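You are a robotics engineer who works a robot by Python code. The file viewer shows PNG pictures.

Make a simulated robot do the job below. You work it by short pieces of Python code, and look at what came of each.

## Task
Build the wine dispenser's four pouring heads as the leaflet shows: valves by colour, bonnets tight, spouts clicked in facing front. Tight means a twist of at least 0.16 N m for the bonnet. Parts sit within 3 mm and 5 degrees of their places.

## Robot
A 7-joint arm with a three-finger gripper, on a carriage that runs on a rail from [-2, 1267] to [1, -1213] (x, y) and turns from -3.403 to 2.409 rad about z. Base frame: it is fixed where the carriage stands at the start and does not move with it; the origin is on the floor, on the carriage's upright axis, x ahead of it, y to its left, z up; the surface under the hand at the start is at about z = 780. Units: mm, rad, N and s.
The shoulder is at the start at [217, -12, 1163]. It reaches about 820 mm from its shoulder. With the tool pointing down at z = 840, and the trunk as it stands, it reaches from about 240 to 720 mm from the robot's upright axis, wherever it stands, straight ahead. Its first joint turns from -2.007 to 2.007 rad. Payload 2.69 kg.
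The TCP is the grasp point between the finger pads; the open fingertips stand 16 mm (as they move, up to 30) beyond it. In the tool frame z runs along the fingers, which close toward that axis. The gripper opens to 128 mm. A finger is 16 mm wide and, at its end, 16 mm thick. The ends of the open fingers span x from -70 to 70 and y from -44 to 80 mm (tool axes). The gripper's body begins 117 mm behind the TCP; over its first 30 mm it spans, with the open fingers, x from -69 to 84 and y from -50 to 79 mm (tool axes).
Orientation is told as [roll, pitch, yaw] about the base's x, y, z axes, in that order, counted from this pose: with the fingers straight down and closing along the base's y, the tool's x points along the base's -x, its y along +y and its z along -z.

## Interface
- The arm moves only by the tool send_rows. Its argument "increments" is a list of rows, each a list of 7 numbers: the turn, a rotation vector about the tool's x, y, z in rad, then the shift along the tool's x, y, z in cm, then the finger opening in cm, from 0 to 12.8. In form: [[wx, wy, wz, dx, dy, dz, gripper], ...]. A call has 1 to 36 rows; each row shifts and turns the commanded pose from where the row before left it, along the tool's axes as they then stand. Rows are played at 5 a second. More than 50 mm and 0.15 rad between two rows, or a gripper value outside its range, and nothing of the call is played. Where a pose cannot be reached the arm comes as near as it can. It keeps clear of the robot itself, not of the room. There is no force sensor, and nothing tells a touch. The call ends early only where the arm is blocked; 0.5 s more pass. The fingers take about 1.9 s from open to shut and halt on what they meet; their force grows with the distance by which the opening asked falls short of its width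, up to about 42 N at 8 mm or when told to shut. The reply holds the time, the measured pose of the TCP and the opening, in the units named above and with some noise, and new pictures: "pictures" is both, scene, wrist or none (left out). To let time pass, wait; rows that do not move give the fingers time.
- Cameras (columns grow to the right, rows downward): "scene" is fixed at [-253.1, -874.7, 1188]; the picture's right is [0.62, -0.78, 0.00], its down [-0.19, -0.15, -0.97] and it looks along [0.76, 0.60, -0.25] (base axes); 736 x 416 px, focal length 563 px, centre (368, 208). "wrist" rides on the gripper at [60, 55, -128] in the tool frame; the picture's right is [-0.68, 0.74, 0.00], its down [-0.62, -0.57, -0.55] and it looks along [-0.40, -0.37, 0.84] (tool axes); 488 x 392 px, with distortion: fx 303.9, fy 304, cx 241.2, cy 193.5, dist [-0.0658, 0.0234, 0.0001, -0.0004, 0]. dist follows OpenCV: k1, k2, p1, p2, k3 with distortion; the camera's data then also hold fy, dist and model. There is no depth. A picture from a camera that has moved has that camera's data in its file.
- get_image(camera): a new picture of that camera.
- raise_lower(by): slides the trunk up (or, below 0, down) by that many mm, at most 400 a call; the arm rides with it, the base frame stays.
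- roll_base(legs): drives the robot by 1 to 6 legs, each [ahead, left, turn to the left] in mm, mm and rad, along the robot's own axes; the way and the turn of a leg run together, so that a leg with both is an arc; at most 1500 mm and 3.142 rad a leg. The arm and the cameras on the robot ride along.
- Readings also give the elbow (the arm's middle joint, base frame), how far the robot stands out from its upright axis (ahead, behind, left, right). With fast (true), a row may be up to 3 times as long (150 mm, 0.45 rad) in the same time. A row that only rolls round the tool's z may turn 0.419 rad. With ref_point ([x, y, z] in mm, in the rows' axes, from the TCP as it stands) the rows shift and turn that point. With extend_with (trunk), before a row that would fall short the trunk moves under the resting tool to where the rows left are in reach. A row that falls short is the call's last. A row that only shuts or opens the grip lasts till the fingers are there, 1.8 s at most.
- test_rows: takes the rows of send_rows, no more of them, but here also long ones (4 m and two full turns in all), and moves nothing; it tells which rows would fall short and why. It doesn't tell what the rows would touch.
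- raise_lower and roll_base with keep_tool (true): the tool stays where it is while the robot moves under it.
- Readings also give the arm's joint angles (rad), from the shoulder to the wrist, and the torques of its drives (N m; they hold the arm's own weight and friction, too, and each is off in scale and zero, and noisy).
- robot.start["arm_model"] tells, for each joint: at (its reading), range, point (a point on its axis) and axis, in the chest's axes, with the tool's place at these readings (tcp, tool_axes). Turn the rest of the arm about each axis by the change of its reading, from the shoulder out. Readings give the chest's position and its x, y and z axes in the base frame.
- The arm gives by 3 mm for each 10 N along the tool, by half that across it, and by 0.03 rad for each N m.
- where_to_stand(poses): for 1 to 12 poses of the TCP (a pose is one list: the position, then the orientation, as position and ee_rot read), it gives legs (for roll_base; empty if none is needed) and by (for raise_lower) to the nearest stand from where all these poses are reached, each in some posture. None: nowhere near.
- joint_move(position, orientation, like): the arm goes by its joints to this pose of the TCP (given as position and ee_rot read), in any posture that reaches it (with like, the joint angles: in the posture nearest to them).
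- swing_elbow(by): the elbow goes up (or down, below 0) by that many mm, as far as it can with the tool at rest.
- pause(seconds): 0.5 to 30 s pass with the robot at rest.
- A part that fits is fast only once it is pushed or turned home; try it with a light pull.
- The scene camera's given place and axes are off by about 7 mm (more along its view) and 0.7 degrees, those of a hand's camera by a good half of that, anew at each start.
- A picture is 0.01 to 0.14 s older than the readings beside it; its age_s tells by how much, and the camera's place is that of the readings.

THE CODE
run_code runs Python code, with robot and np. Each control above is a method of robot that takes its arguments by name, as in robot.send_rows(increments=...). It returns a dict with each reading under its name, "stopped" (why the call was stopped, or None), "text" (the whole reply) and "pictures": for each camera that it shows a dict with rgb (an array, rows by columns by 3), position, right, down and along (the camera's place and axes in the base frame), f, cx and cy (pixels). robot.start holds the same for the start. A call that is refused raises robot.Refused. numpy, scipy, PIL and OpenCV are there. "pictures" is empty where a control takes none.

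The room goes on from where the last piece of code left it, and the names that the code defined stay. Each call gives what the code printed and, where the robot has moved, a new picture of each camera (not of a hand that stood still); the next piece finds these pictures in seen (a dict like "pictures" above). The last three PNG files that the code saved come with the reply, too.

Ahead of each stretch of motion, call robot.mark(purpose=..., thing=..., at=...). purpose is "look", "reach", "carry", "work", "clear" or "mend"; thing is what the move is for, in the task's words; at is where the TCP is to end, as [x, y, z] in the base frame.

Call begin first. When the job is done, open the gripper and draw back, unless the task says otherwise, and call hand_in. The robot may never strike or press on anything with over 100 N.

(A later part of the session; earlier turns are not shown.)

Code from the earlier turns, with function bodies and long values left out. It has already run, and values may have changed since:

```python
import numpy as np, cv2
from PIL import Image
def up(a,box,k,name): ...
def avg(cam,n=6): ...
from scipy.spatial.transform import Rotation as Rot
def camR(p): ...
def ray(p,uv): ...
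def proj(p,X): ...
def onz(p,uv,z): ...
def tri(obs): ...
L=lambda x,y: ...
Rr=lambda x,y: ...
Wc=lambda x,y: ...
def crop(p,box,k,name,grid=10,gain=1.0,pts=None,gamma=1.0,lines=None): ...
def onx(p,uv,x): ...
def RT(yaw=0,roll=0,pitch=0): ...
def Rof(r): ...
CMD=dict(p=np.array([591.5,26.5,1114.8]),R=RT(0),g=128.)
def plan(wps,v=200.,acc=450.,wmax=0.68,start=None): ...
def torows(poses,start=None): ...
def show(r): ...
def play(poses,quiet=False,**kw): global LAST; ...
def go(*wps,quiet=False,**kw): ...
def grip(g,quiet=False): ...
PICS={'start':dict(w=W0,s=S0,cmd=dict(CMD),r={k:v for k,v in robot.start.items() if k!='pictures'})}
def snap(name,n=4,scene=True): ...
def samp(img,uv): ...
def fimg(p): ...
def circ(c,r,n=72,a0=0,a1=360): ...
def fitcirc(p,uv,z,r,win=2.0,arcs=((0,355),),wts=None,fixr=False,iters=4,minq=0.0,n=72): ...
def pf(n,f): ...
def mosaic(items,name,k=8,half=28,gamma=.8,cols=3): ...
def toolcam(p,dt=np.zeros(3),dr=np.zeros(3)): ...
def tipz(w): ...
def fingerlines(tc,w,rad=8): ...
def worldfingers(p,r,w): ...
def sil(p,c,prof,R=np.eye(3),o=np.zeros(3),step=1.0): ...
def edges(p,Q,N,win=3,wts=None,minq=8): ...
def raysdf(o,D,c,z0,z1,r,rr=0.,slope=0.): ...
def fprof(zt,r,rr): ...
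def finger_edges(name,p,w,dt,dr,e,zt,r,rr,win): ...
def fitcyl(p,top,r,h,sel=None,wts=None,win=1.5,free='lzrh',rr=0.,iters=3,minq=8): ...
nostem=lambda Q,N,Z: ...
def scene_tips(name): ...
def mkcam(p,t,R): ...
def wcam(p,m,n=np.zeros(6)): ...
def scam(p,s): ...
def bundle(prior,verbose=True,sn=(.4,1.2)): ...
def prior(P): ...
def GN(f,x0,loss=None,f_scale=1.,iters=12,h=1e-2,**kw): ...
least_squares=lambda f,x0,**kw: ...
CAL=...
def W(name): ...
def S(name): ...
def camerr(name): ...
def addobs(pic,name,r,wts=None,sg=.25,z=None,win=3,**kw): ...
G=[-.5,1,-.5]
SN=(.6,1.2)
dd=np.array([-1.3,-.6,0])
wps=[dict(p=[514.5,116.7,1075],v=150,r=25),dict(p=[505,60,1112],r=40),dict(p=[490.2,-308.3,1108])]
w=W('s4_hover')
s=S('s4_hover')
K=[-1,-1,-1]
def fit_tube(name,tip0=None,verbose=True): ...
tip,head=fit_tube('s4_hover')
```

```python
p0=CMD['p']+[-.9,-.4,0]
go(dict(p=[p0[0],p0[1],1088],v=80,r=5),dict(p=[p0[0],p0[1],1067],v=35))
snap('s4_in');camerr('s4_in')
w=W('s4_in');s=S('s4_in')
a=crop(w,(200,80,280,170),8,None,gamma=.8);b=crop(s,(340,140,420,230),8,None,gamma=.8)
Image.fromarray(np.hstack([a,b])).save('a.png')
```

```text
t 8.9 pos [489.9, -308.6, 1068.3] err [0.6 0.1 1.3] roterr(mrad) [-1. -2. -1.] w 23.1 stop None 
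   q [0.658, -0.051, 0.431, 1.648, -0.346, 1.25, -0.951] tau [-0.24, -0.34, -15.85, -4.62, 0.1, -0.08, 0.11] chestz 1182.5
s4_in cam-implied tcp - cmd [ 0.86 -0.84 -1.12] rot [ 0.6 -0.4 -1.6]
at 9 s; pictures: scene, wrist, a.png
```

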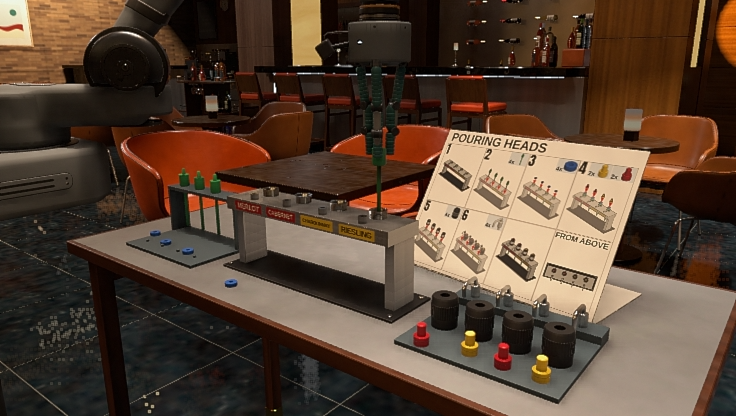

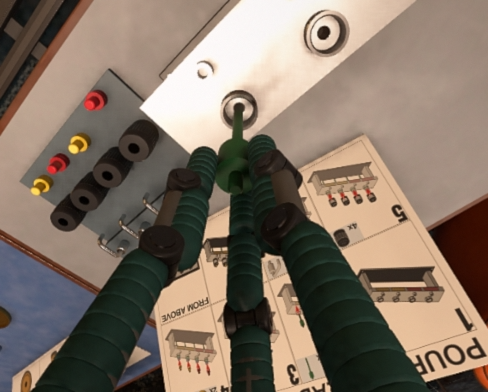

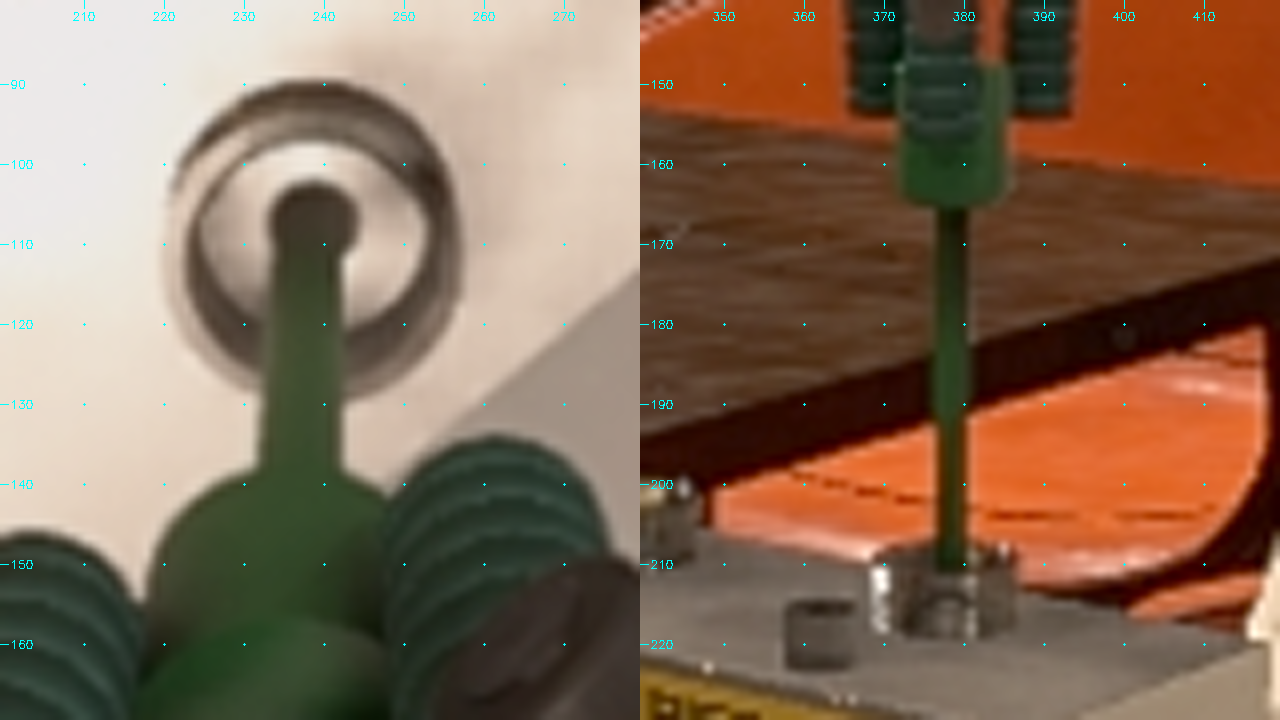

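```python
it=[addobs('s4_in','hole3',4.95,K,sg=.15),addobs('s4_in','hole4',4.95,K,sg=.25,arcs=((40,230),),fixr=True)]
bundle(prior,sn=SN,verbose=False)
for n in PICS:
    if n in CAL['noise']: print(n,W(n)['tcp']-PICS[n]['cmd']['p'])
print(CAL['pts']['hole4'])
p0=CMD['p']+[.4,.4,0]
go(dict(p=[p0[0],p0[1],995],v=90,r=5),dict(p=[p0[0],p0[1],972],v=30))
snap('s4_down');camerr('s4_down')
w=W('s4_down');s=S('s4_down')
a=crop(w,(190,110,290,210),7,None,gamma=.8);b=crop(s,(330,170,430,270),7,None,gamma=.8)
Image.fromarray(np.hstack([a,b])).save('a.png')
```

```text
s4_in hole3 c [ 489.55 -218.08  930.  ] r 5.01 uv [323.15  32.43] med 0.07 71
s4_in hole4 c [ 489.61 -307.84  930.  ] r 4.95 uv [238.71 107.6 ] med 0.04 38
mount [ 0.75  2.14 -0.4  -3.45  2.41 -7.22] +- [0.3  0.31 0.76 1.9  1.79 0.79]
scene [ 4.22  1.24  5.17 -3.26 13.04  1.24] +- [3.09 1.73 2.8  1.6  2.98 1.91]
fing [ 8.09  7.8   2.71 16.19 29.96]
big [('S', 'sock1', array([-0.16, -0.77]))]
tips [ 0.03 -0.19 -0.17  0.43  0.19 -0.05 -0.11  0.1 ] prior [-0.   0.1 -0.1 -0.  -0.1 -0.  -0.1  0.3 -0.1 -0.1 -0.   0.1  0.   0.1  0.1 -0.1  0.1 -0.1 -0.1  0.   0.1  0.   0.   0.  -0.  -0.   0.  -0.1  0.   0.1 -0.
  0.  -0.   0.  -0.  -0.   0.  -0.1 -0.4  0.2]
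start [ 0.65 -0.08  0.32]
t4_hover [-0.42  0.28  0.9 ]
t4_at [-0.69 -0.06 -0.53]
s4_hover [ 0.6   0.1  -0.09]
s4_in [ 0.97 -0.95 -0.99]
[ 489.83 -308.04  929.92]
t 11.0 pos [490.6, -308.2, 974.5] err [0.9 0.1 2.5] roterr(mrad) [-3. -1. -2.] w 23.1 stop None 
   q [0.641, -0.03, 0.588, 1.815, -0.227, 0.857, -0.833] tau [-0.24, -0.05, -13.22, -2.72, 0.08, 0.23, 0.07] chestz 1183.2
s4_down cam-implied tcp - cmd [-0.23  0.85  3.15] rot [-2.6 -3.7 -3.5]
at 11 s; pictures: scene, wrist, a.png
```

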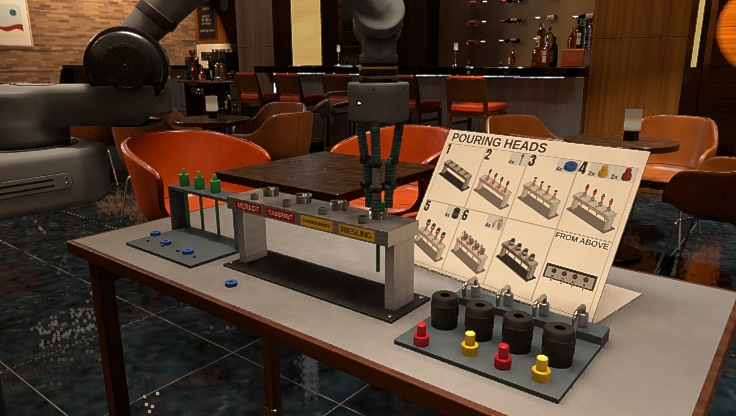

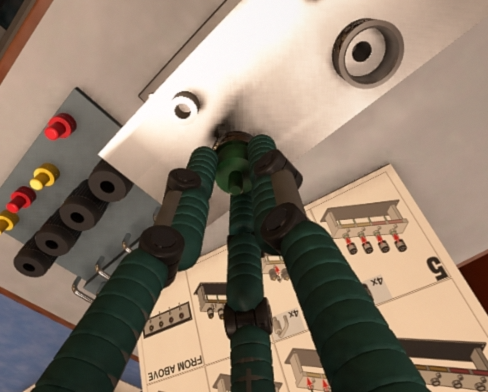

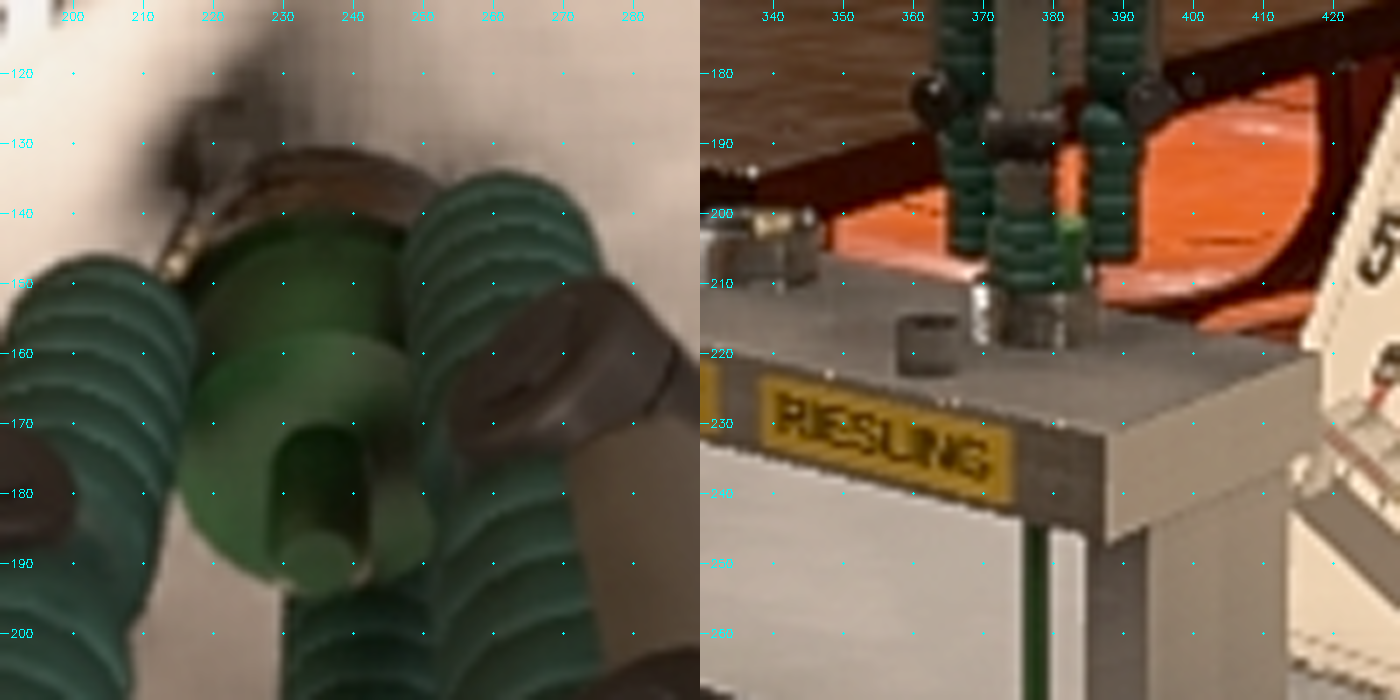

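```python
def release_to(g,dz=2.5):
    return [(CMD['p']+[0,0,dz*.6],CMD['R'],g),(CMD['p']+[0,0,dz],CMD['R'],g)]
def chain(pre,wps,**kw):
    st=dict(p=pre[-1][0],R=pre[-1][1],g=pre[-1][2]); return pre+plan(wps,start=st,**kw)
def next_tube(n,label):
    T=CAL['pts'][n];p=CMD['p']
    robot.mark(purpose='clear',thing='seated green tube',at=[p[0],p[1],1012])
    play(release_to(40),quiet=True)
    robot.mark(purpose='reach',thing=label,at=[T[0],T[1],944.5])
    go(dict(p=[p[0],p[1],1022],v=150,r=18),dict(p=[T[0],T[1],1005],v=235,r=30),dict(p=[T[0],T[1],944.5],v=100))
    snap(n+'_at');camerr(n+'_at')
    it=[addobs(n+'_at',m,11.8,G) for m in ('t%d'%i for i in range(int(n[1]),max(0,int(n[1])-3),-1))]
    bundle(prior,sn=SN,verbose=False)
    w=W(n+'_at');d=CAL['pts'][n]-w['tcp'];print('tube - tcp',d,'tcp-cmd',w['tcp']-CMD['p'])
    mosaic(it,'a.png',k=6,half=35);return d
d=next_tube('t3','second green tube')
```

```text
t 15.4 pos [513.8, 177.5, 944.6] err [-0.09  0.82  0.1 ] roterr(mrad) [-1.  2. -2.] w 39.9 stop None 
   q [-0.218, -0.227, 0.567, 2.035, -0.162, 0.627, 0.288] tau [0.35, -0.46, -15.19, -3.34, 0.16, -0.1, 0.08] chestz 1182.7
t3_at cam-implied tcp - cmd [ 0.36 -0.27  0.83] rot [-1.3 -1.1 -1.6]
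t3_at t3 c [514.33 176.26 927.97] r 11.80 uv [235.69 176.11] med 0.07 71
t3_at t2 c [514.28 236.28 927.99] r 11.85 uv [326.79 103.71] med 0.07 69
t3_at t1 c [514.24 296.58 927.98] r 11.90 uv [444.75  10.3 ] med 0.06 42
mount [ 0.76  2.2  -0.24 -3.01  2.18 -7.11] +- [0.3  0.3  0.73 1.81 1.77 0.78]
scene [ 4.31  1.4   4.67 -3.2  12.53  1.16] +- [3.05 1.65 2.73 1.55 2.94 1.83]
fing [ 8.09  7.8   2.58 16.19 29.94]
big [('S', 'sock1', array([-0.16, -0.77]))]
tips [ 0.02 -0.2  -0.18  0.45  0.2  -0.05 -0.1   0.11] prior [-0.   0.1 -0.1 -0.  -0.1 -0.  -0.1  0.3 -0.1 -0.1 -0.   0.1  0.   0.1  0.1 -0.1  0.  -0.   0.2  0.   0.1  0.   0.   0.   0.  -0.   0.  -0.1  0.   0.1 -0.
  0.  -0.   0.  -0.  -0.   0.  -0.1 -0.3  0.2]
tube - tcp [  0.01  -0.12 -17.33] tcp-cmd [ 0.1  -0.01  0.83]
at 15 s; pictures: scene, wrist, a.png
```

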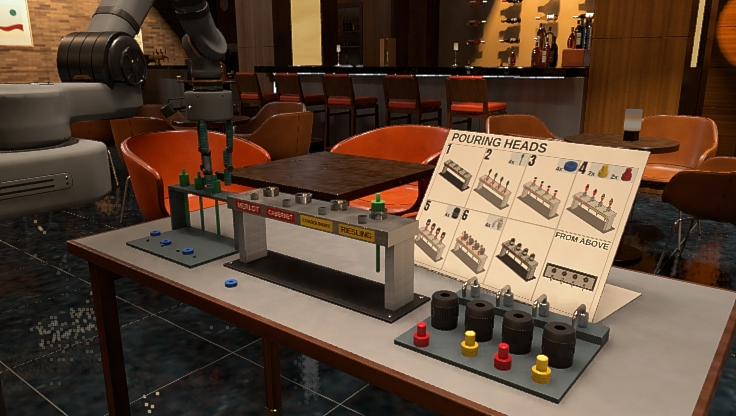

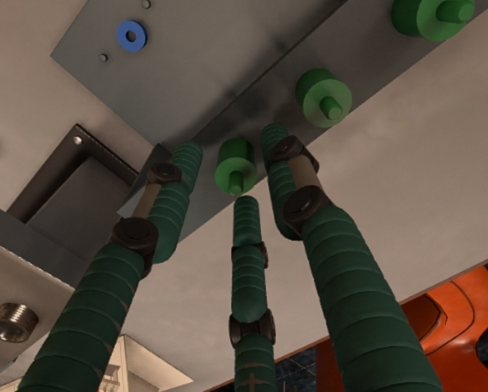

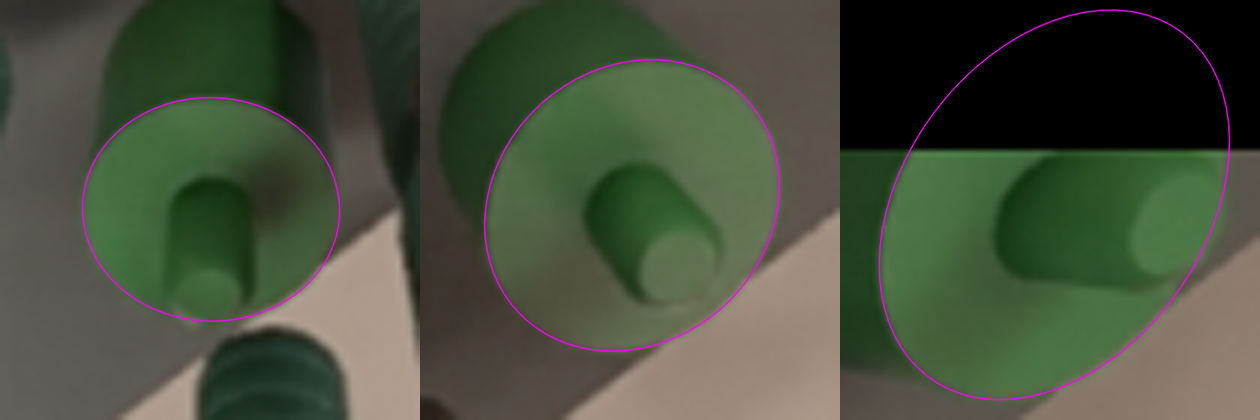

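```python
def carry_tube(i,d,label):
    H=CAL['pts']['hole%d'%i];p=CMD['p']+[d[0]*.8,d[1]*.8,0]
    r=play([(p,CMD['R'],16.)]*3);assert 21<r['gripper_width']<27
    robot.mark(purpose='carry',thing=label,at=[H[0],H[1],974])
    go(dict(p=[p[0],p[1],1106],v=150,r=35),dict(p=[H[0]-.3,H[1]+40,1108],v=230,r=30),dict(p=[H[0]-.3,H[1],1094],v=120))
    nm='s%d_hover'%i;snap(nm);camerr(nm)
    for j in (i,i-1):
        if j>0: addobs(nm,'hole%d'%j,4.95,K,sg=.15 if j!=i else .2,**(dict(arcs=((10,260),),fixr=True) if j==i else {}))
    bundle(prior,sn=SN,verbose=False)
    tip,head=fit_tube(nm);H=CAL['pts']['hole%d'%i];print('hole - tip',H-tip,'hole - head',H-head);return H-tip,H-head
dt_,dh_=carry_tube(3,d,'second green tube to the Chardonnay seat')
```

```text
t 16.7 pos [513.7, 177.3, 944.5] err [-0.2   0.71  0.  ] roterr(mrad) [-1.  2. -2.] w 23.1 stop None 
   q [-0.218, -0.227, 0.567, 2.035, -0.162, 0.625, 0.288] tau [-0.04, -0.42, -15.24, -3.67, 0.0, -0.01, 0.06] chestz 1182.7
t 20.6 pos [492.6, -217.6, 1093.1] err [ 3.13  0.62 -0.9 ] roterr(mrad) [-1.  2. -2.] w 23.1 stop None 
   q [0.504, -0.058, 0.248, 1.813, -0.353, 1.271, -0.798] tau [-0.47, -0.43, -12.81, -4.73, 0.1, -0.05, 0.07] chestz 1182.7
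s3_hover cam-implied tcp - cmd [2.54 0.   0.39] rot [ 0.5 -2.1 -2.6]
s3_hover hole3 c [ 490.07 -218.74  929.83] r 4.95 uv [236.03  98.75] med 0.04 50
s3_hover hole2 c [ 490.04 -128.68  929.83] r 5.00 uv [312.56  29.27] med 0.04 71
mount [ 0.75  2.2  -0.26 -2.99  2.3  -7.14] +- [0.3  0.3  0.73 1.79 1.76 0.77]
scene [ 4.33  1.19  4.75 -3.19 12.6   1.23] +- [3.05 1.61 2.73 1.54 2.94 1.82]
fing [ 8.09  7.8   2.59 16.19 29.94]
big [('S', 'sock1', array([-0.16, -0.77]))]
tips [ 0.02 -0.19 -0.18  0.45  0.2  -0.05 -0.11  0.11] prior [-0.   0.1 -0.1 -0.  -0.1 -0.  -0.   0.3 -0.1 -0.1 -0.   0.1 -0.   0.1  0.1 -0.1  0.  -0.   0.2  0.   0.1  0.   0.   0.  -0.  -0.   0.  -0.   0.   0.1 -0.
  0.  -0.  -0.  -0.  -0.   0.  -0.1 -0.4  0.2]
tip [ 491.39 -217.81  946.2 ] tilt [2.46 5.5 ] r [3.71 3.57] head [ 492.02 -218.09 1060.19] tip in tool [  0.71   0.03 148.  ] head in tool [-0.14 -0.18 34.  ]
hole - tip [ -1.59  -0.51 -16.25] hole - head [  -2.22   -0.23 -130.25]
at 21 s; pictures: scene, wrist, a.png
```

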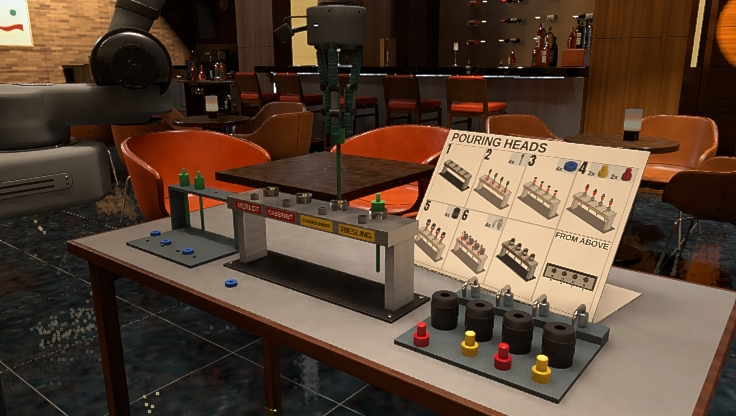

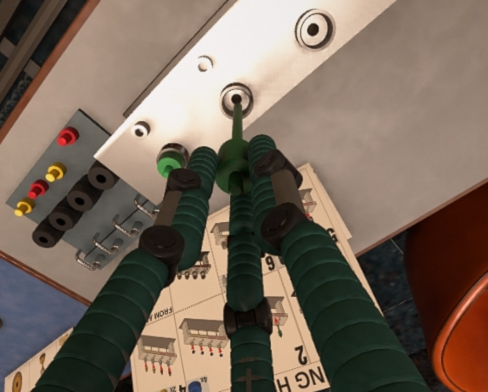

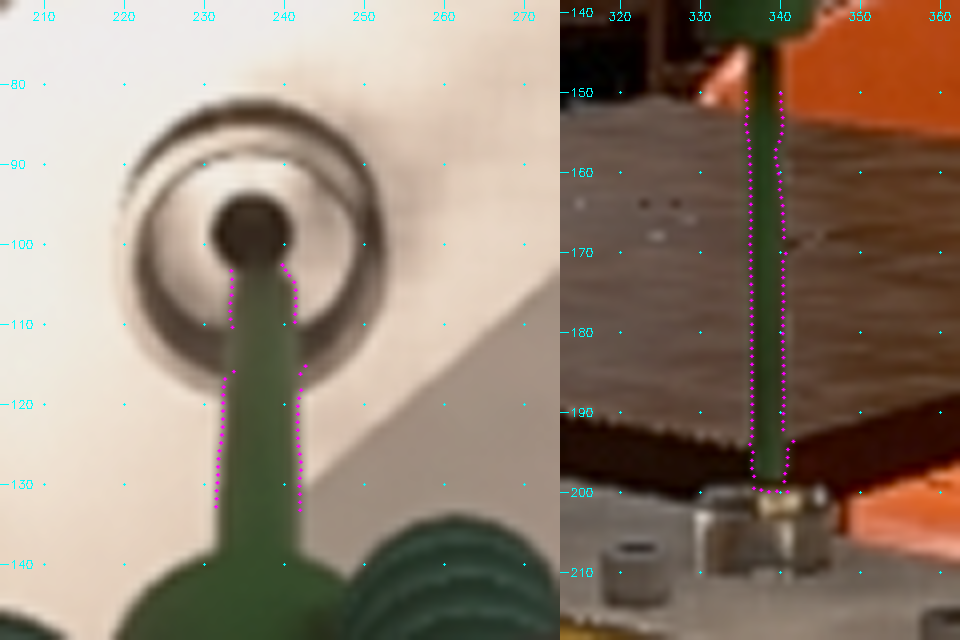

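```python
def fit_tube(name,L=143.8):
    w=W(name);s=S(name)
    x=np.r_[w['tcp']+w['Rt']@[0,0,L],0,0,3.8,3.8]
    def fr(x): return Rot.from_rotvec([x[3]/1000,x[4]/1000,0]).as_matrix(),x[:3]
    for win in (3,1.5,1.2):
        R,o=fr(x);Es=[]
        for p,r in((w,x[5]),(s,x[6])):
            Q,N,Z=sil(p,(0,0),[(0,r),(95,r)],R,o,step=.5)
            E,ok=edges(p,Q,N,win if p is w else min(win,1.8),wts=[-1,0,-.3] if p is w else None,minq=8)
            ok&=(Z<(62 if p is w else 90))&(Z>(8 if p is w else max(3,950-o[2])))
            Es.append(E[ok])
        def f(x):
            R,o=fr(x);ht=w['Rt'].T@(o+R[:,2]*(L-24)-w['tcp'])
            return np.r_[np.concatenate([raysdf(R.T@(p['position']-o),ray(p,E)@R,(0,0),-20,120,r,.5)/sg for p,E,r,sg in((w,Es[0],x[5],.3),(s,Es[1],x[6],.8))]),(ht[2]-24)/.1,ht[:2]/.15]
        ob=GN(f,x,loss='s');x=ob.x
    R,o=fr(x);head=o+R[:,2]*(L-29)
    print('tip',x[:3],'tilt',x[3:5],'r',x[5:],'head',head,'tip in tool',w['Rt'].T@(o-w['tcp']),'head in tool',w['Rt'].T@(head-w['tcp']))
    a=crop(w,(205,70,275,150),8,None,pts=Es[0][::2],gamma=.8,lines=[proj(w,circ(o,3.8))]);c=proj(s,o)
    b=crop(s,(c[0]-25,c[1]-60,c[0]+25,c[1]+20),8,None,pts=Es[1][::2],gamma=.8)
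    Image.fromarray(np.hstack([a,b[:a.shape[0]]])).save('a.png')
    return o,head
def tube_check(i,nm):
    snap(nm);camerr(nm)
    for j in (i,i-1):
        if j>0: addobs(nm,'hole%d'%j,4.95,K,sg=.15 if j!=i else .2,**(dict(arcs=((30,240),),fixr=True) if j==i else {}))
    bundle(prior,sn=SN,verbose=False)
    tip,head=fit_tube(nm);H=CAL['pts']['hole%d'%i];print('tcp-cmd',W(nm)['tcp']-CMD['p'],'hole - tip',H-tip,'hole - head',H-head);return H-tip,H-head
fit_tube('s3_hover')
go(dict(p=CMD['p']+[-.8,-.2,-16],v=45))
dt_,dh_=tube_check(3,'s3_low')
```

```text
tip [ 491.62 -217.67  950.4 ] tilt [4.17 1.31] r [3.75 3.58] head [ 491.78 -218.15 1065.2 ] tip in tool [  0.47   0.16 143.8 ] head in tool [ 0.1  -0.24 29.  ]
t 21.6 pos [491.4, -217.8, 1077.9] err [ 2.73  0.62 -0.1 ] roterr(mrad) [-1.  2. -2.] w 23.1 stop None 
   q [0.504, -0.052, 0.265, 1.861, -0.326, 1.192, -0.777] tau [-0.5, -0.33, -13.17, -4.56, 0.05, -0.02, 0.07] chestz 1182.7
s3_low cam-implied tcp - cmd [ 1.19 -0.64  0.92] rot [-1.5 -0.8 -2.5]
s3_low hole3 c [ 488.91 -218.37  929.94] r 4.95 uv [237.91 103.37] med 0.05 42
s3_low hole2 c [ 488.8  -128.21  929.95] r 5.05 uv [318.86  30.58] med 0.04 71
mount [ 0.74  2.24 -0.21 -2.76  2.25 -7.01] +- [0.3  0.3  0.72 1.78 1.76 0.77]
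scene [ 4.14  1.25  4.71 -3.22 12.49  1.15] +- [3.04 1.57 2.73 1.54 2.94 1.82]
fing [ 8.09  7.8   2.56 16.19 29.94]
big [('S', 'sock1', array([-0.17, -0.78]))]
tips [ 0.01 -0.19 -0.19  0.46  0.2  -0.05 -0.11  0.11] prior [-0.   0.1 -0.1 -0.  -0.1  0.  -0.   0.3 -0.1 -0.1 -0.   0.1  0.   0.1  0.1 -0.1  0.1 -0.   0.2 -0.   0.1  0.   0.   0.   0.  -0.   0.   0.   0.   0.1 -0.
  0.  -0.  -0.   0.  -0.   0.  -0.1 -0.4  0.2]
tip [ 489.87 -219.05  934.92] tilt [2.71 6.83] r [3.6  3.53] head [ 490.65 -219.36 1049.71] tip in tool [  0.9    0.32 143.8 ] head in tool [-0.02 -0.16 29.  ]
tcp-cmd [ 1.92 -0.73  0.71] hole - tip [-0.21  0.71 -4.91] hole - head [  -0.99    1.02 -119.7 ]
at 22 s; pictures: scene, wrist, a.png
```

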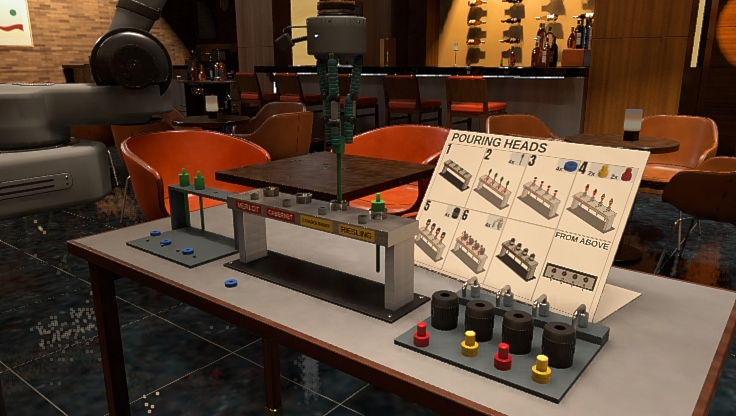

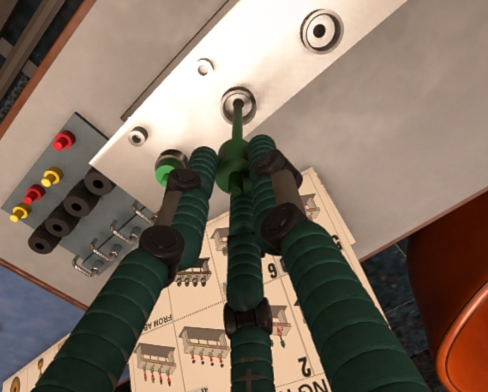

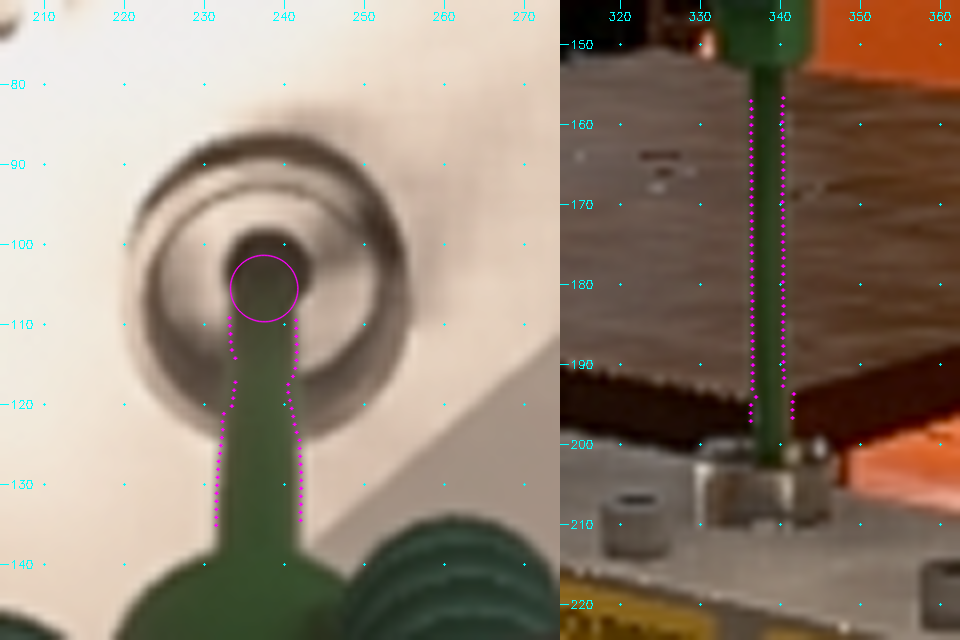

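```python
def seat_tube(i,dt_,dh_,z=972.5):
    p=CMD['p'].copy();a=p[:2]+dt_[:2]*.8;b=p[:2]+(dh_[:2]+dt_[:2])*.4
    go(dict(p=[*a,p[2]-3],v=20,r=1),dict(p=[*a,p[2]-12],v=25,r=3),dict(p=[*b,995],v=90,r=5),dict(p=[*b,z],v=30))
    nm='s%d_down'%i;snap(nm);camerr(nm)
    w=W(nm);s=S(nm);c=proj(s,CAL['pts']['seat%d'%i])
    a=crop(w,(190,110,290,210),7,None,gamma=.8);b=crop(s,(c[0]-50,c[1]-35,c[0]+50,c[1]+65),7,None,gamma=.8)
    Image.fromarray(np.hstack([a,b])).save('a.png')
seat_tube(3,dt_,dh_)
```

```text
t 24.2 pos [490.1, -217.2, 974.1] err [1.91 0.53 1.6 ] roterr(mrad) [-2.  0.  0.] w 23.1 stop None 
   q [0.485, -0.026, 0.468, 2.056, -0.185, 0.716, -0.644] tau [-0.05, -0.04, -12.62, -2.72, 0.07, 0.12, 0.1] chestz 1182.8
s3_down cam-implied tcp - cmd [ 2.81 -0.68  2.6 ] rot [-2.8 -2.5 -2. ]
at 24 s; pictures: scene, wrist, a.png
```

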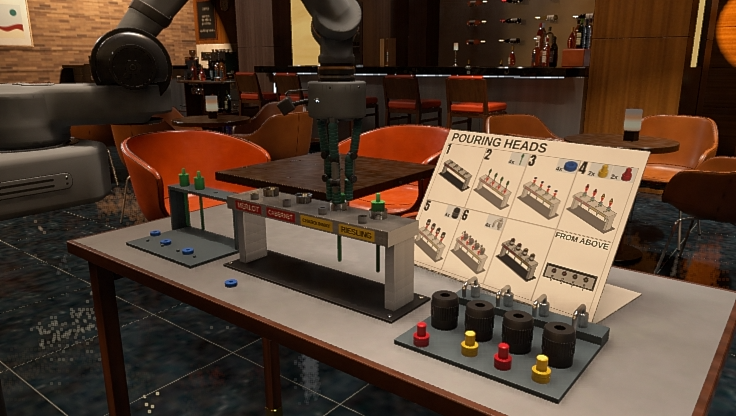

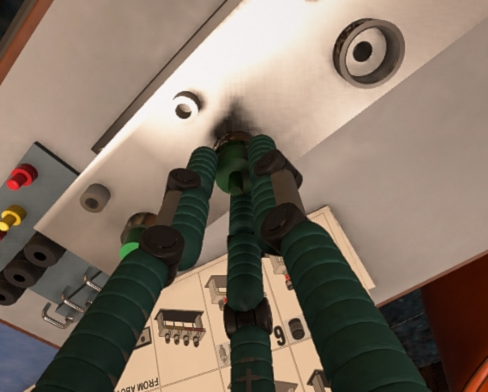

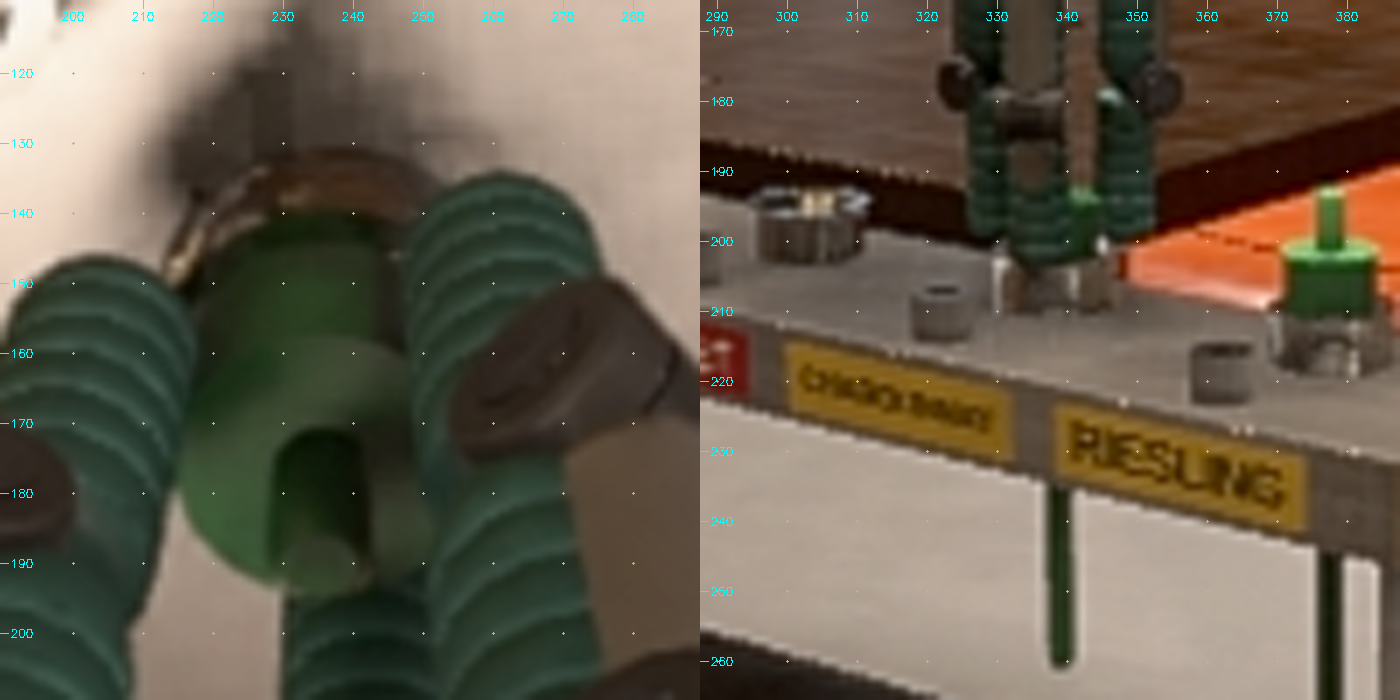

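```python
def carry_tube(i,d,label,off=(-1.2,0)):
    H=CAL['pts']['hole%d'%i];p=CMD['p']+[d[0]*.8,d[1]*.8,0];h=H[:2]+off
    r=play([(p,CMD['R'],16.)]*3);assert 21<r['gripper_width']<27
    robot.mark(purpose='carry',thing=label,at=[H[0],H[1],974])
    go(dict(p=[p[0],p[1],1106],v=150,r=35),dict(p=[*h,1110],v=230,r=18),dict(p=[*h,1079],v=70))
    return tube_check(i,'s%d_low'%i)
d=next_tube('t2','third green tube')
assert np.abs(d[:2]).max()<3
dt_,dh_=carry_tube(2,d,'third green tube to the Cabernet seat')
```

```text
t 28.4 pos [515.3, 236.1, 944.8] err [ 1.39 -0.43  0.3 ] roterr(mrad) [-1.  3.  0.] w 40.3 stop None 
   q [-0.337, -0.204, 0.625, 1.908, -0.182, 0.707, 0.36] tau [0.13, -0.68, -16.72, -3.45, 0.17, -0.13, 0.05] chestz 1182.7
t2_at cam-implied tcp - cmd [ 0.13 -1.36  0.37] rot [-1.6  2.  -1.8]
t2_at t2 c [513.68 236.   928.04] r 11.79 uv [236.51 175.17] med 0.07 71
t2_at t1 c [513.73 296.06 928.02] r 11.84 uv [328.57 102.21] med 0.05 68
mount [ 0.73  2.29 -0.08 -2.41  2.31 -7.  ] +- [0.29 0.28 0.7  1.69 1.75 0.75]
scene [ 4.2   1.25  4.45 -3.14 12.29  1.2 ] +- [3.04 1.56 2.68 1.52 2.91 1.81]
fing [ 8.08  7.79  2.44 16.19 29.93]
big [('S', 'sock1', array([-0.17, -0.78]))]
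tips [ 0.01 -0.2  -0.19  0.46  0.2  -0.04 -0.11  0.13] prior [ 0.   0.1 -0.1 -0.  -0.   0.  -0.   0.3 -0.1 -0.1 -0.   0.1  0.   0.1  0.1 -0.1  0.   0.   0.1 -0.   0.   0.   0.  -0.   0.  -0.   0.   0.1  0.   0.1 -0.
  0.  -0.  -0.   0.  -0.   0.  -0.1 -0.4  0.2]
tube - tcp [ -0.36   0.86 -16.83] tcp-cmd [ 0.25 -1.04  0.43]
t 29.8 pos [515.3, 238.9, 944.3] err [ 1.68  1.68 -0.2 ] roterr(mrad) [-1.  1.  0.] w 23.3 stop None 
   q [-0.339, -0.204, 0.625, 1.904, -0.183, 0.71, 0.36] tau [-0.04, -0.44, -16.41, -3.71, 0.04, -0.03, 0.07] chestz 1182.7
t 33.9 pos [488.7, -128.3, 1079.6] err [0.35 0.17 0.6 ] roterr(mrad) [-1.  3.  0.] w 23.3 stop None 
   q [0.326, -0.059, 0.155, 2.012, -0.312, 1.143, -0.578] tau [0.09, -0.4, -10.89, -4.56, 0.16, -0.08, 0.06] chestz 1182.7
s2_low cam-implied tcp - cmd [ 0.78 -0.71  0.69] rot [ 0.6 -0.4 -0.5]
s2_low hole2 c [ 489.55 -128.97  929.94] r 4.95 uv [238.41 104.81] med 0.04 42
s2_low hole1 c [489.44 -39.09 929.94] r 5.03 uv [318.8   32.97] med 0.04 71
mount [ 0.73  2.28 -0.12 -2.48  2.33 -7.01] +- [0.29 0.28 0.7  1.68 1.74 0.75]
scene [ 4.24  1.17  4.48 -3.09 12.36  1.23] +- [3.04 1.56 2.68 1.52 2.91 1.81]
fing [ 8.08  7.79  2.48 16.19 29.93]
big [('S', 'sock1', array([-0.17, -0.77]))]
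tips [ 0.01 -0.2  -0.19  0.46  0.19 -0.04 -0.11  0.13] prior [ 0.   0.1 -0.1 -0.  -0.   0.  -0.   0.3 -0.1 -0.1 -0.   0.1  0.   0.1  0.1 -0.1  0.   0.   0.1 -0.   0.   0.1  0.   0.   0.  -0.   0.   0.   0.   0.1 -0.
  0.  -0.  -0.   0.  -0.   0.  -0.1 -0.4  0.2]
tip [ 488.25 -128.33  935.92] tilt [3.65 6.17] r [3.61 3.63] head [ 488.96 -128.75 1050.71] tip in tool [  0.93   0.35 143.8 ] head in tool [ 0.17  0.02 29.  ]
tcp-cmd [ 0.78 -0.33  0.71] hole - tip [ 1.29 -0.21 -5.94] hole - head [   0.58    0.21 -120.73]
at 34 s; pictures: scene, wrist, a.png
```

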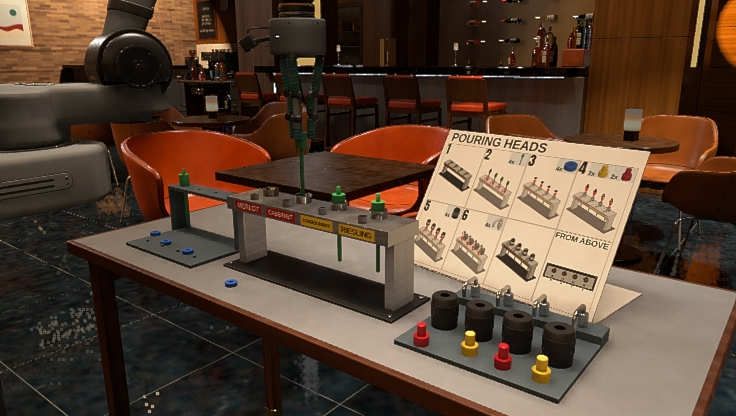

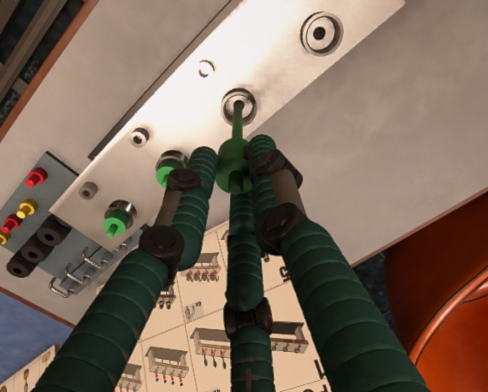

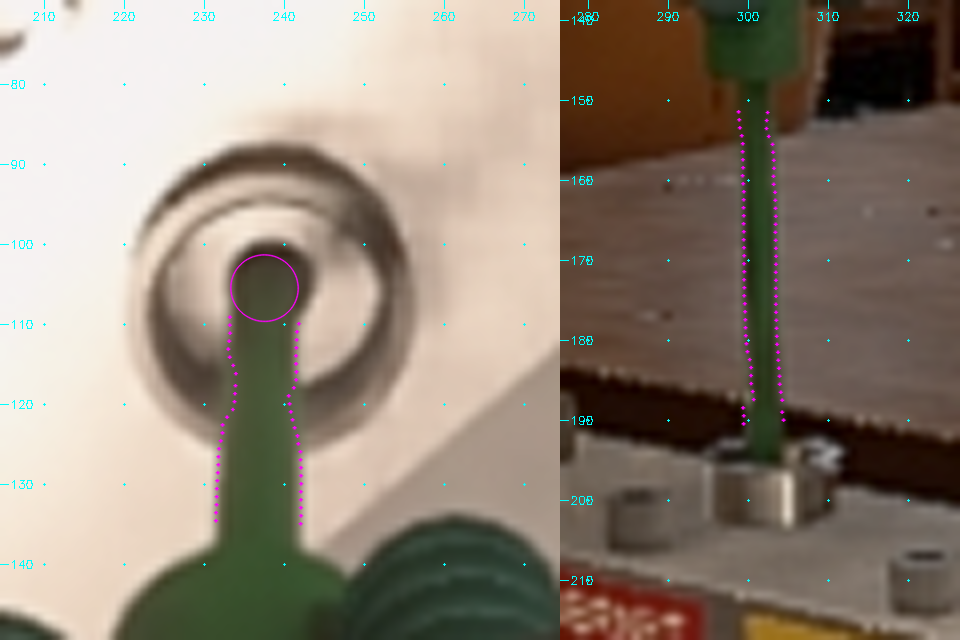

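```python
seat_tube(2,dt_,dh_)
```

```text
t 36.6 pos [491.0, -127.9, 974.8] err [1.91 0.57 2.3 ] roterr(mrad) [-1.  1.  0.] w 23.3 stop None 
   q [0.307, -0.028, 0.389, 2.206, -0.162, 0.632, -0.44] tau [-0.23, -0.29, -11.22, -2.98, 0.06, -0.23, 0.1] chestz 1182.8
s2_down cam-implied tcp - cmd [ 1.72 -0.32  3.75] rot [-1.6 -2.8 -2.6]
at 37 s; pictures: scene, wrist, a.png
```

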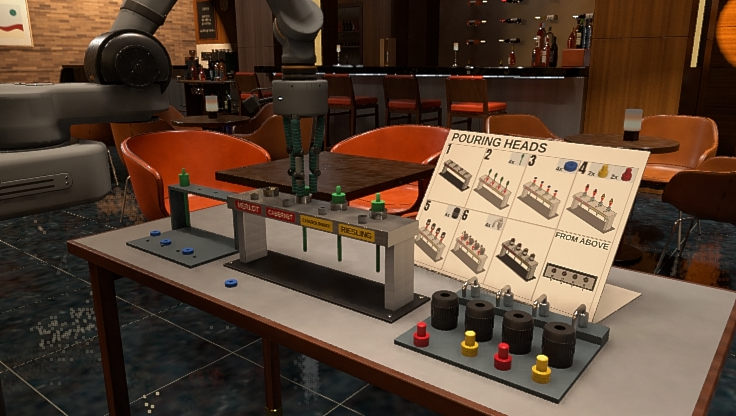

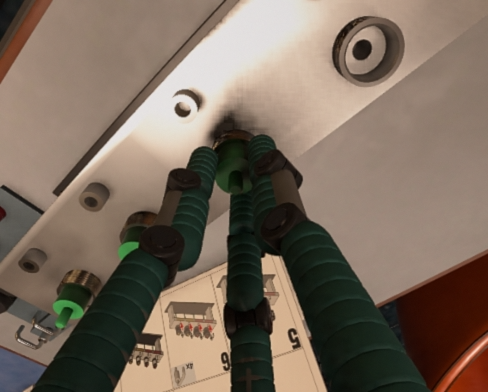

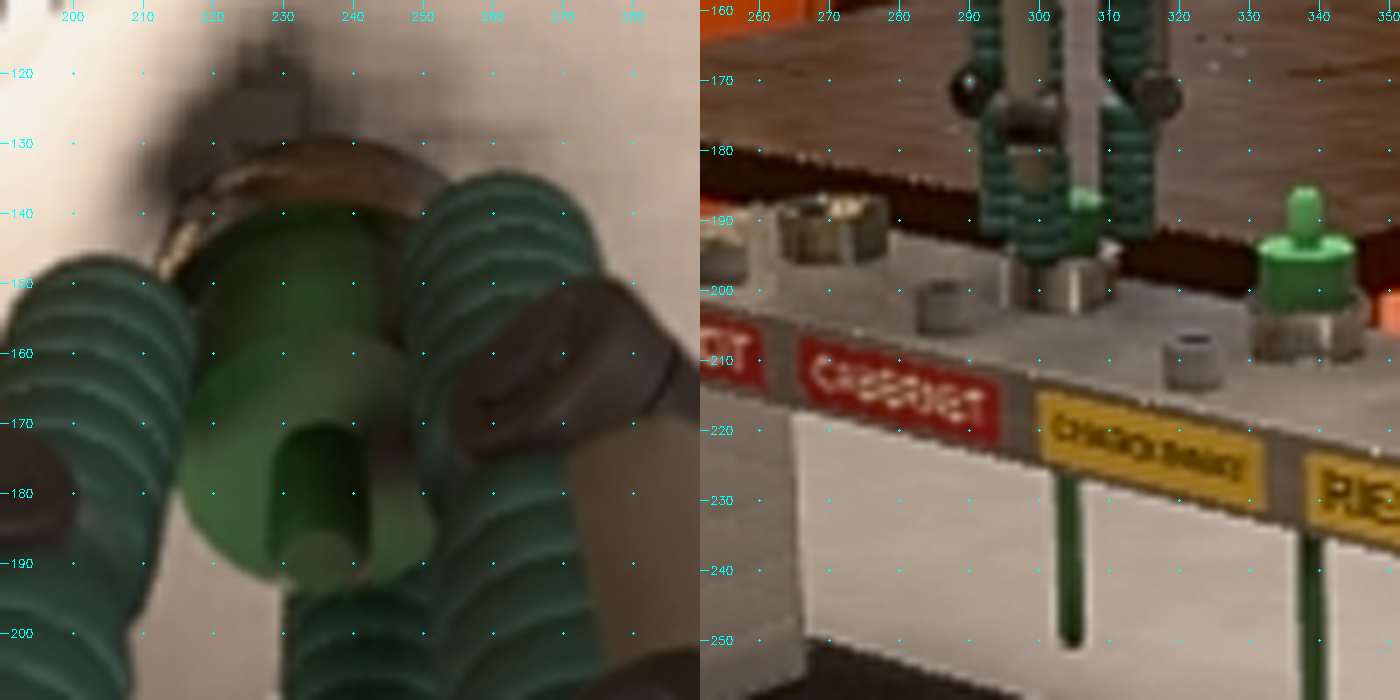

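```python
d=next_tube('t1','fourth green tube')
assert np.abs(d[:2]).max()<3
dt_,dh_=carry_tube(1,d,'fourth green tube to the Merlot seat',off=(-.5,0))
```

```text
t 40.9 pos [514.8, 298.1, 945.1] err [1.01 1.72 0.6 ] roterr(mrad) [-2. -0.  1.] w 40.1 stop None 
   q [-0.445, -0.188, 0.695, 1.747, -0.215, 0.815, 0.424] tau [0.35, -0.52, -18.07, -3.8, 0.14, -0.11, 0.07] chestz 1182.7
t1_at cam-implied tcp - cmd [-0.08 -0.04  2.59] rot [-2.  -1.4 -1.4]
t1_at t1 c [514.44 296.99 928.1 ] r 11.85 uv [237.61 174.71] med 0.06 71
mount [ 0.74  2.26 -0.23 -2.7   2.21 -6.92] +- [0.29 0.28 0.69 1.67 1.74 0.75]
scene [ 4.1   1.34  4.7  -3.26 12.44  1.02] +- [3.03 1.55 2.65 1.49 2.9  1.8 ]
fing [ 8.09  7.8   2.6  16.19 29.94]
big [('S', 'sock1', array([-0.17, -0.78]))]
tips [ 0.01 -0.2  -0.19  0.46  0.19 -0.05 -0.12  0.11] prior [ 0.   0.1 -0.1 -0.  -0.1  0.  -0.   0.3 -0.1 -0.1 -0.   0.1  0.   0.1  0.1 -0.1  0.1  0.1  0.2 -0.   0.1  0.1  0.   0.   0.  -0.   0.   0.   0.   0.1 -0.
  0.  -0.  -0.   0.  -0.   0.  -0.1 -0.4  0.2]
tube - tcp [  0.76   0.59 -19.02] tcp-cmd [-0.55 -0.36  2.53]
t 42.2 pos [515.2, 297.3, 946.1] err [0.8  0.44 1.6 ] roterr(mrad) [-2. -0.  1.] w 23.2 stop None 
   q [-0.445, -0.187, 0.698, 1.742, -0.216, 0.819, 0.421] tau [-0.01, -0.31, -17.76, -4.08, 0.05, -0.03, 0.06] chestz 1182.7
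t 46.1 pos [490.6, -38.9, 1080.8] err [ 1.59 -0.3   1.8 ] roterr(mrad) [-2. -2. -1.] w 23.2 stop None 
   q [0.133, -0.072, 0.101, 2.079, -0.309, 1.127, -0.365] tau [-0.74, -0.67, -10.03, -4.41, 0.21, -0.1, 0.11] chestz 1182.7
s1_low cam-implied tcp - cmd [ 1.24 -0.24  1.3 ] rot [-1.6 -2.  -1.9]
s1_low hole1 c [489.   -37.72 930.05] r 4.95 uv [237.96 102.22] med 0.05 42
mount [ 0.76  2.27 -0.16 -2.59  2.07 -6.93] +- [0.29 0.28 0.69 1.66 1.73 0.75]
scene [ 3.9   1.24  4.47 -3.27 12.12  1.04] +- [3.03 1.55 2.64 1.49 2.89 1.8 ]
fing [ 8.09  7.8   2.53 16.19 29.93]
big [('S', 'sock1', array([-0.19, -0.79]))]
tips [ 0.01 -0.2  -0.2   0.47  0.2  -0.05 -0.11  0.12] prior [-0.   0.1 -0.1 -0.  -0.1  0.  -0.   0.3 -0.1 -0.1 -0.   0.1  0.   0.1  0.1 -0.1  0.1  0.1  0.2 -0.   0.1  0.1  0.   0.  -0.  -0.   0.   0.   0.   0.1 -0.
  0.  -0.  -0.   0.  -0.  -0.  -0.1 -0.3  0.2]
tip [489.5  -38.89 936.68] tilt [5.14 8.06] r [3.62 4.05] head [ 490.43  -39.48 1051.48] tip in tool [  1.39   0.81 143.79] head in tool [ 0.22 -0.   29.  ]
tcp-cmd [ 1.57 -0.82  1.48] hole - tip [-0.02  0.4  -6.84] hole - head [  -0.94    0.99 -121.64]
at 46 s; pictures: scene, wrist, a.png
```

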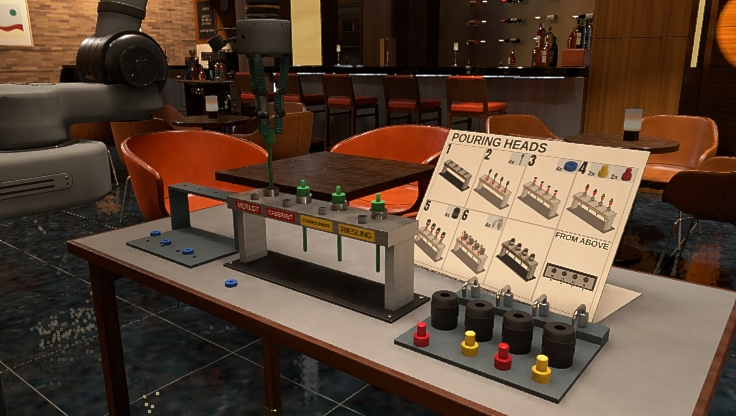

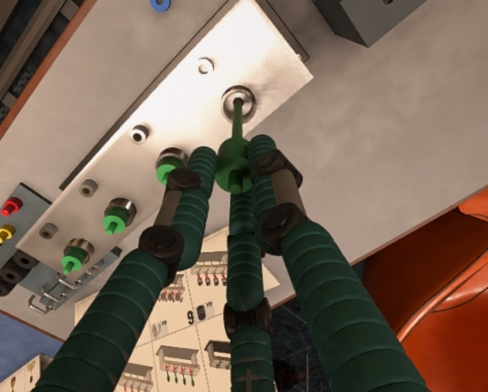

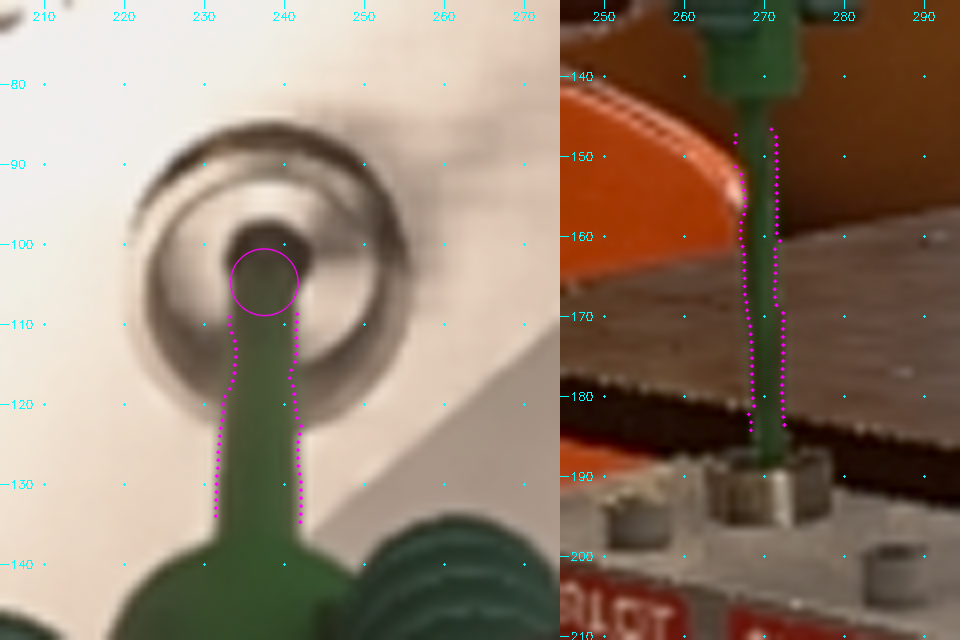

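```python
seat_tube(1,dt_*[1,1,1]+[-.3,.3,0],dh_,z=973.)
ims=[crop(W(n),(0,0,244,196),3,None,grid=20) for n in('t3_at','t2_at','t1_at','s1_low')]
Image.fromarray(np.vstack([np.hstack(ims[:2]),np.hstack(ims[2:])])).save('b.png')
```

```text
t 48.8 pos [491.8, -38.3, 974.7] err [ 3.29 -0.38  1.7 ] roterr(mrad) [-2. -2. -1.] w 23.2 stop None 
   q [0.112, -0.04, 0.347, 2.283, -0.154, 0.592, -0.222] tau [-0.43, -0.04, -10.77, -2.81, 0.09, 0.0, 0.09] chestz 1182.8
s1_down cam-implied tcp - cmd [ 2.47 -0.89  1.46] rot [-0.7 -2.1 -1.7]
at 49 s; pictures: scene, wrist, a.png, b.png
```

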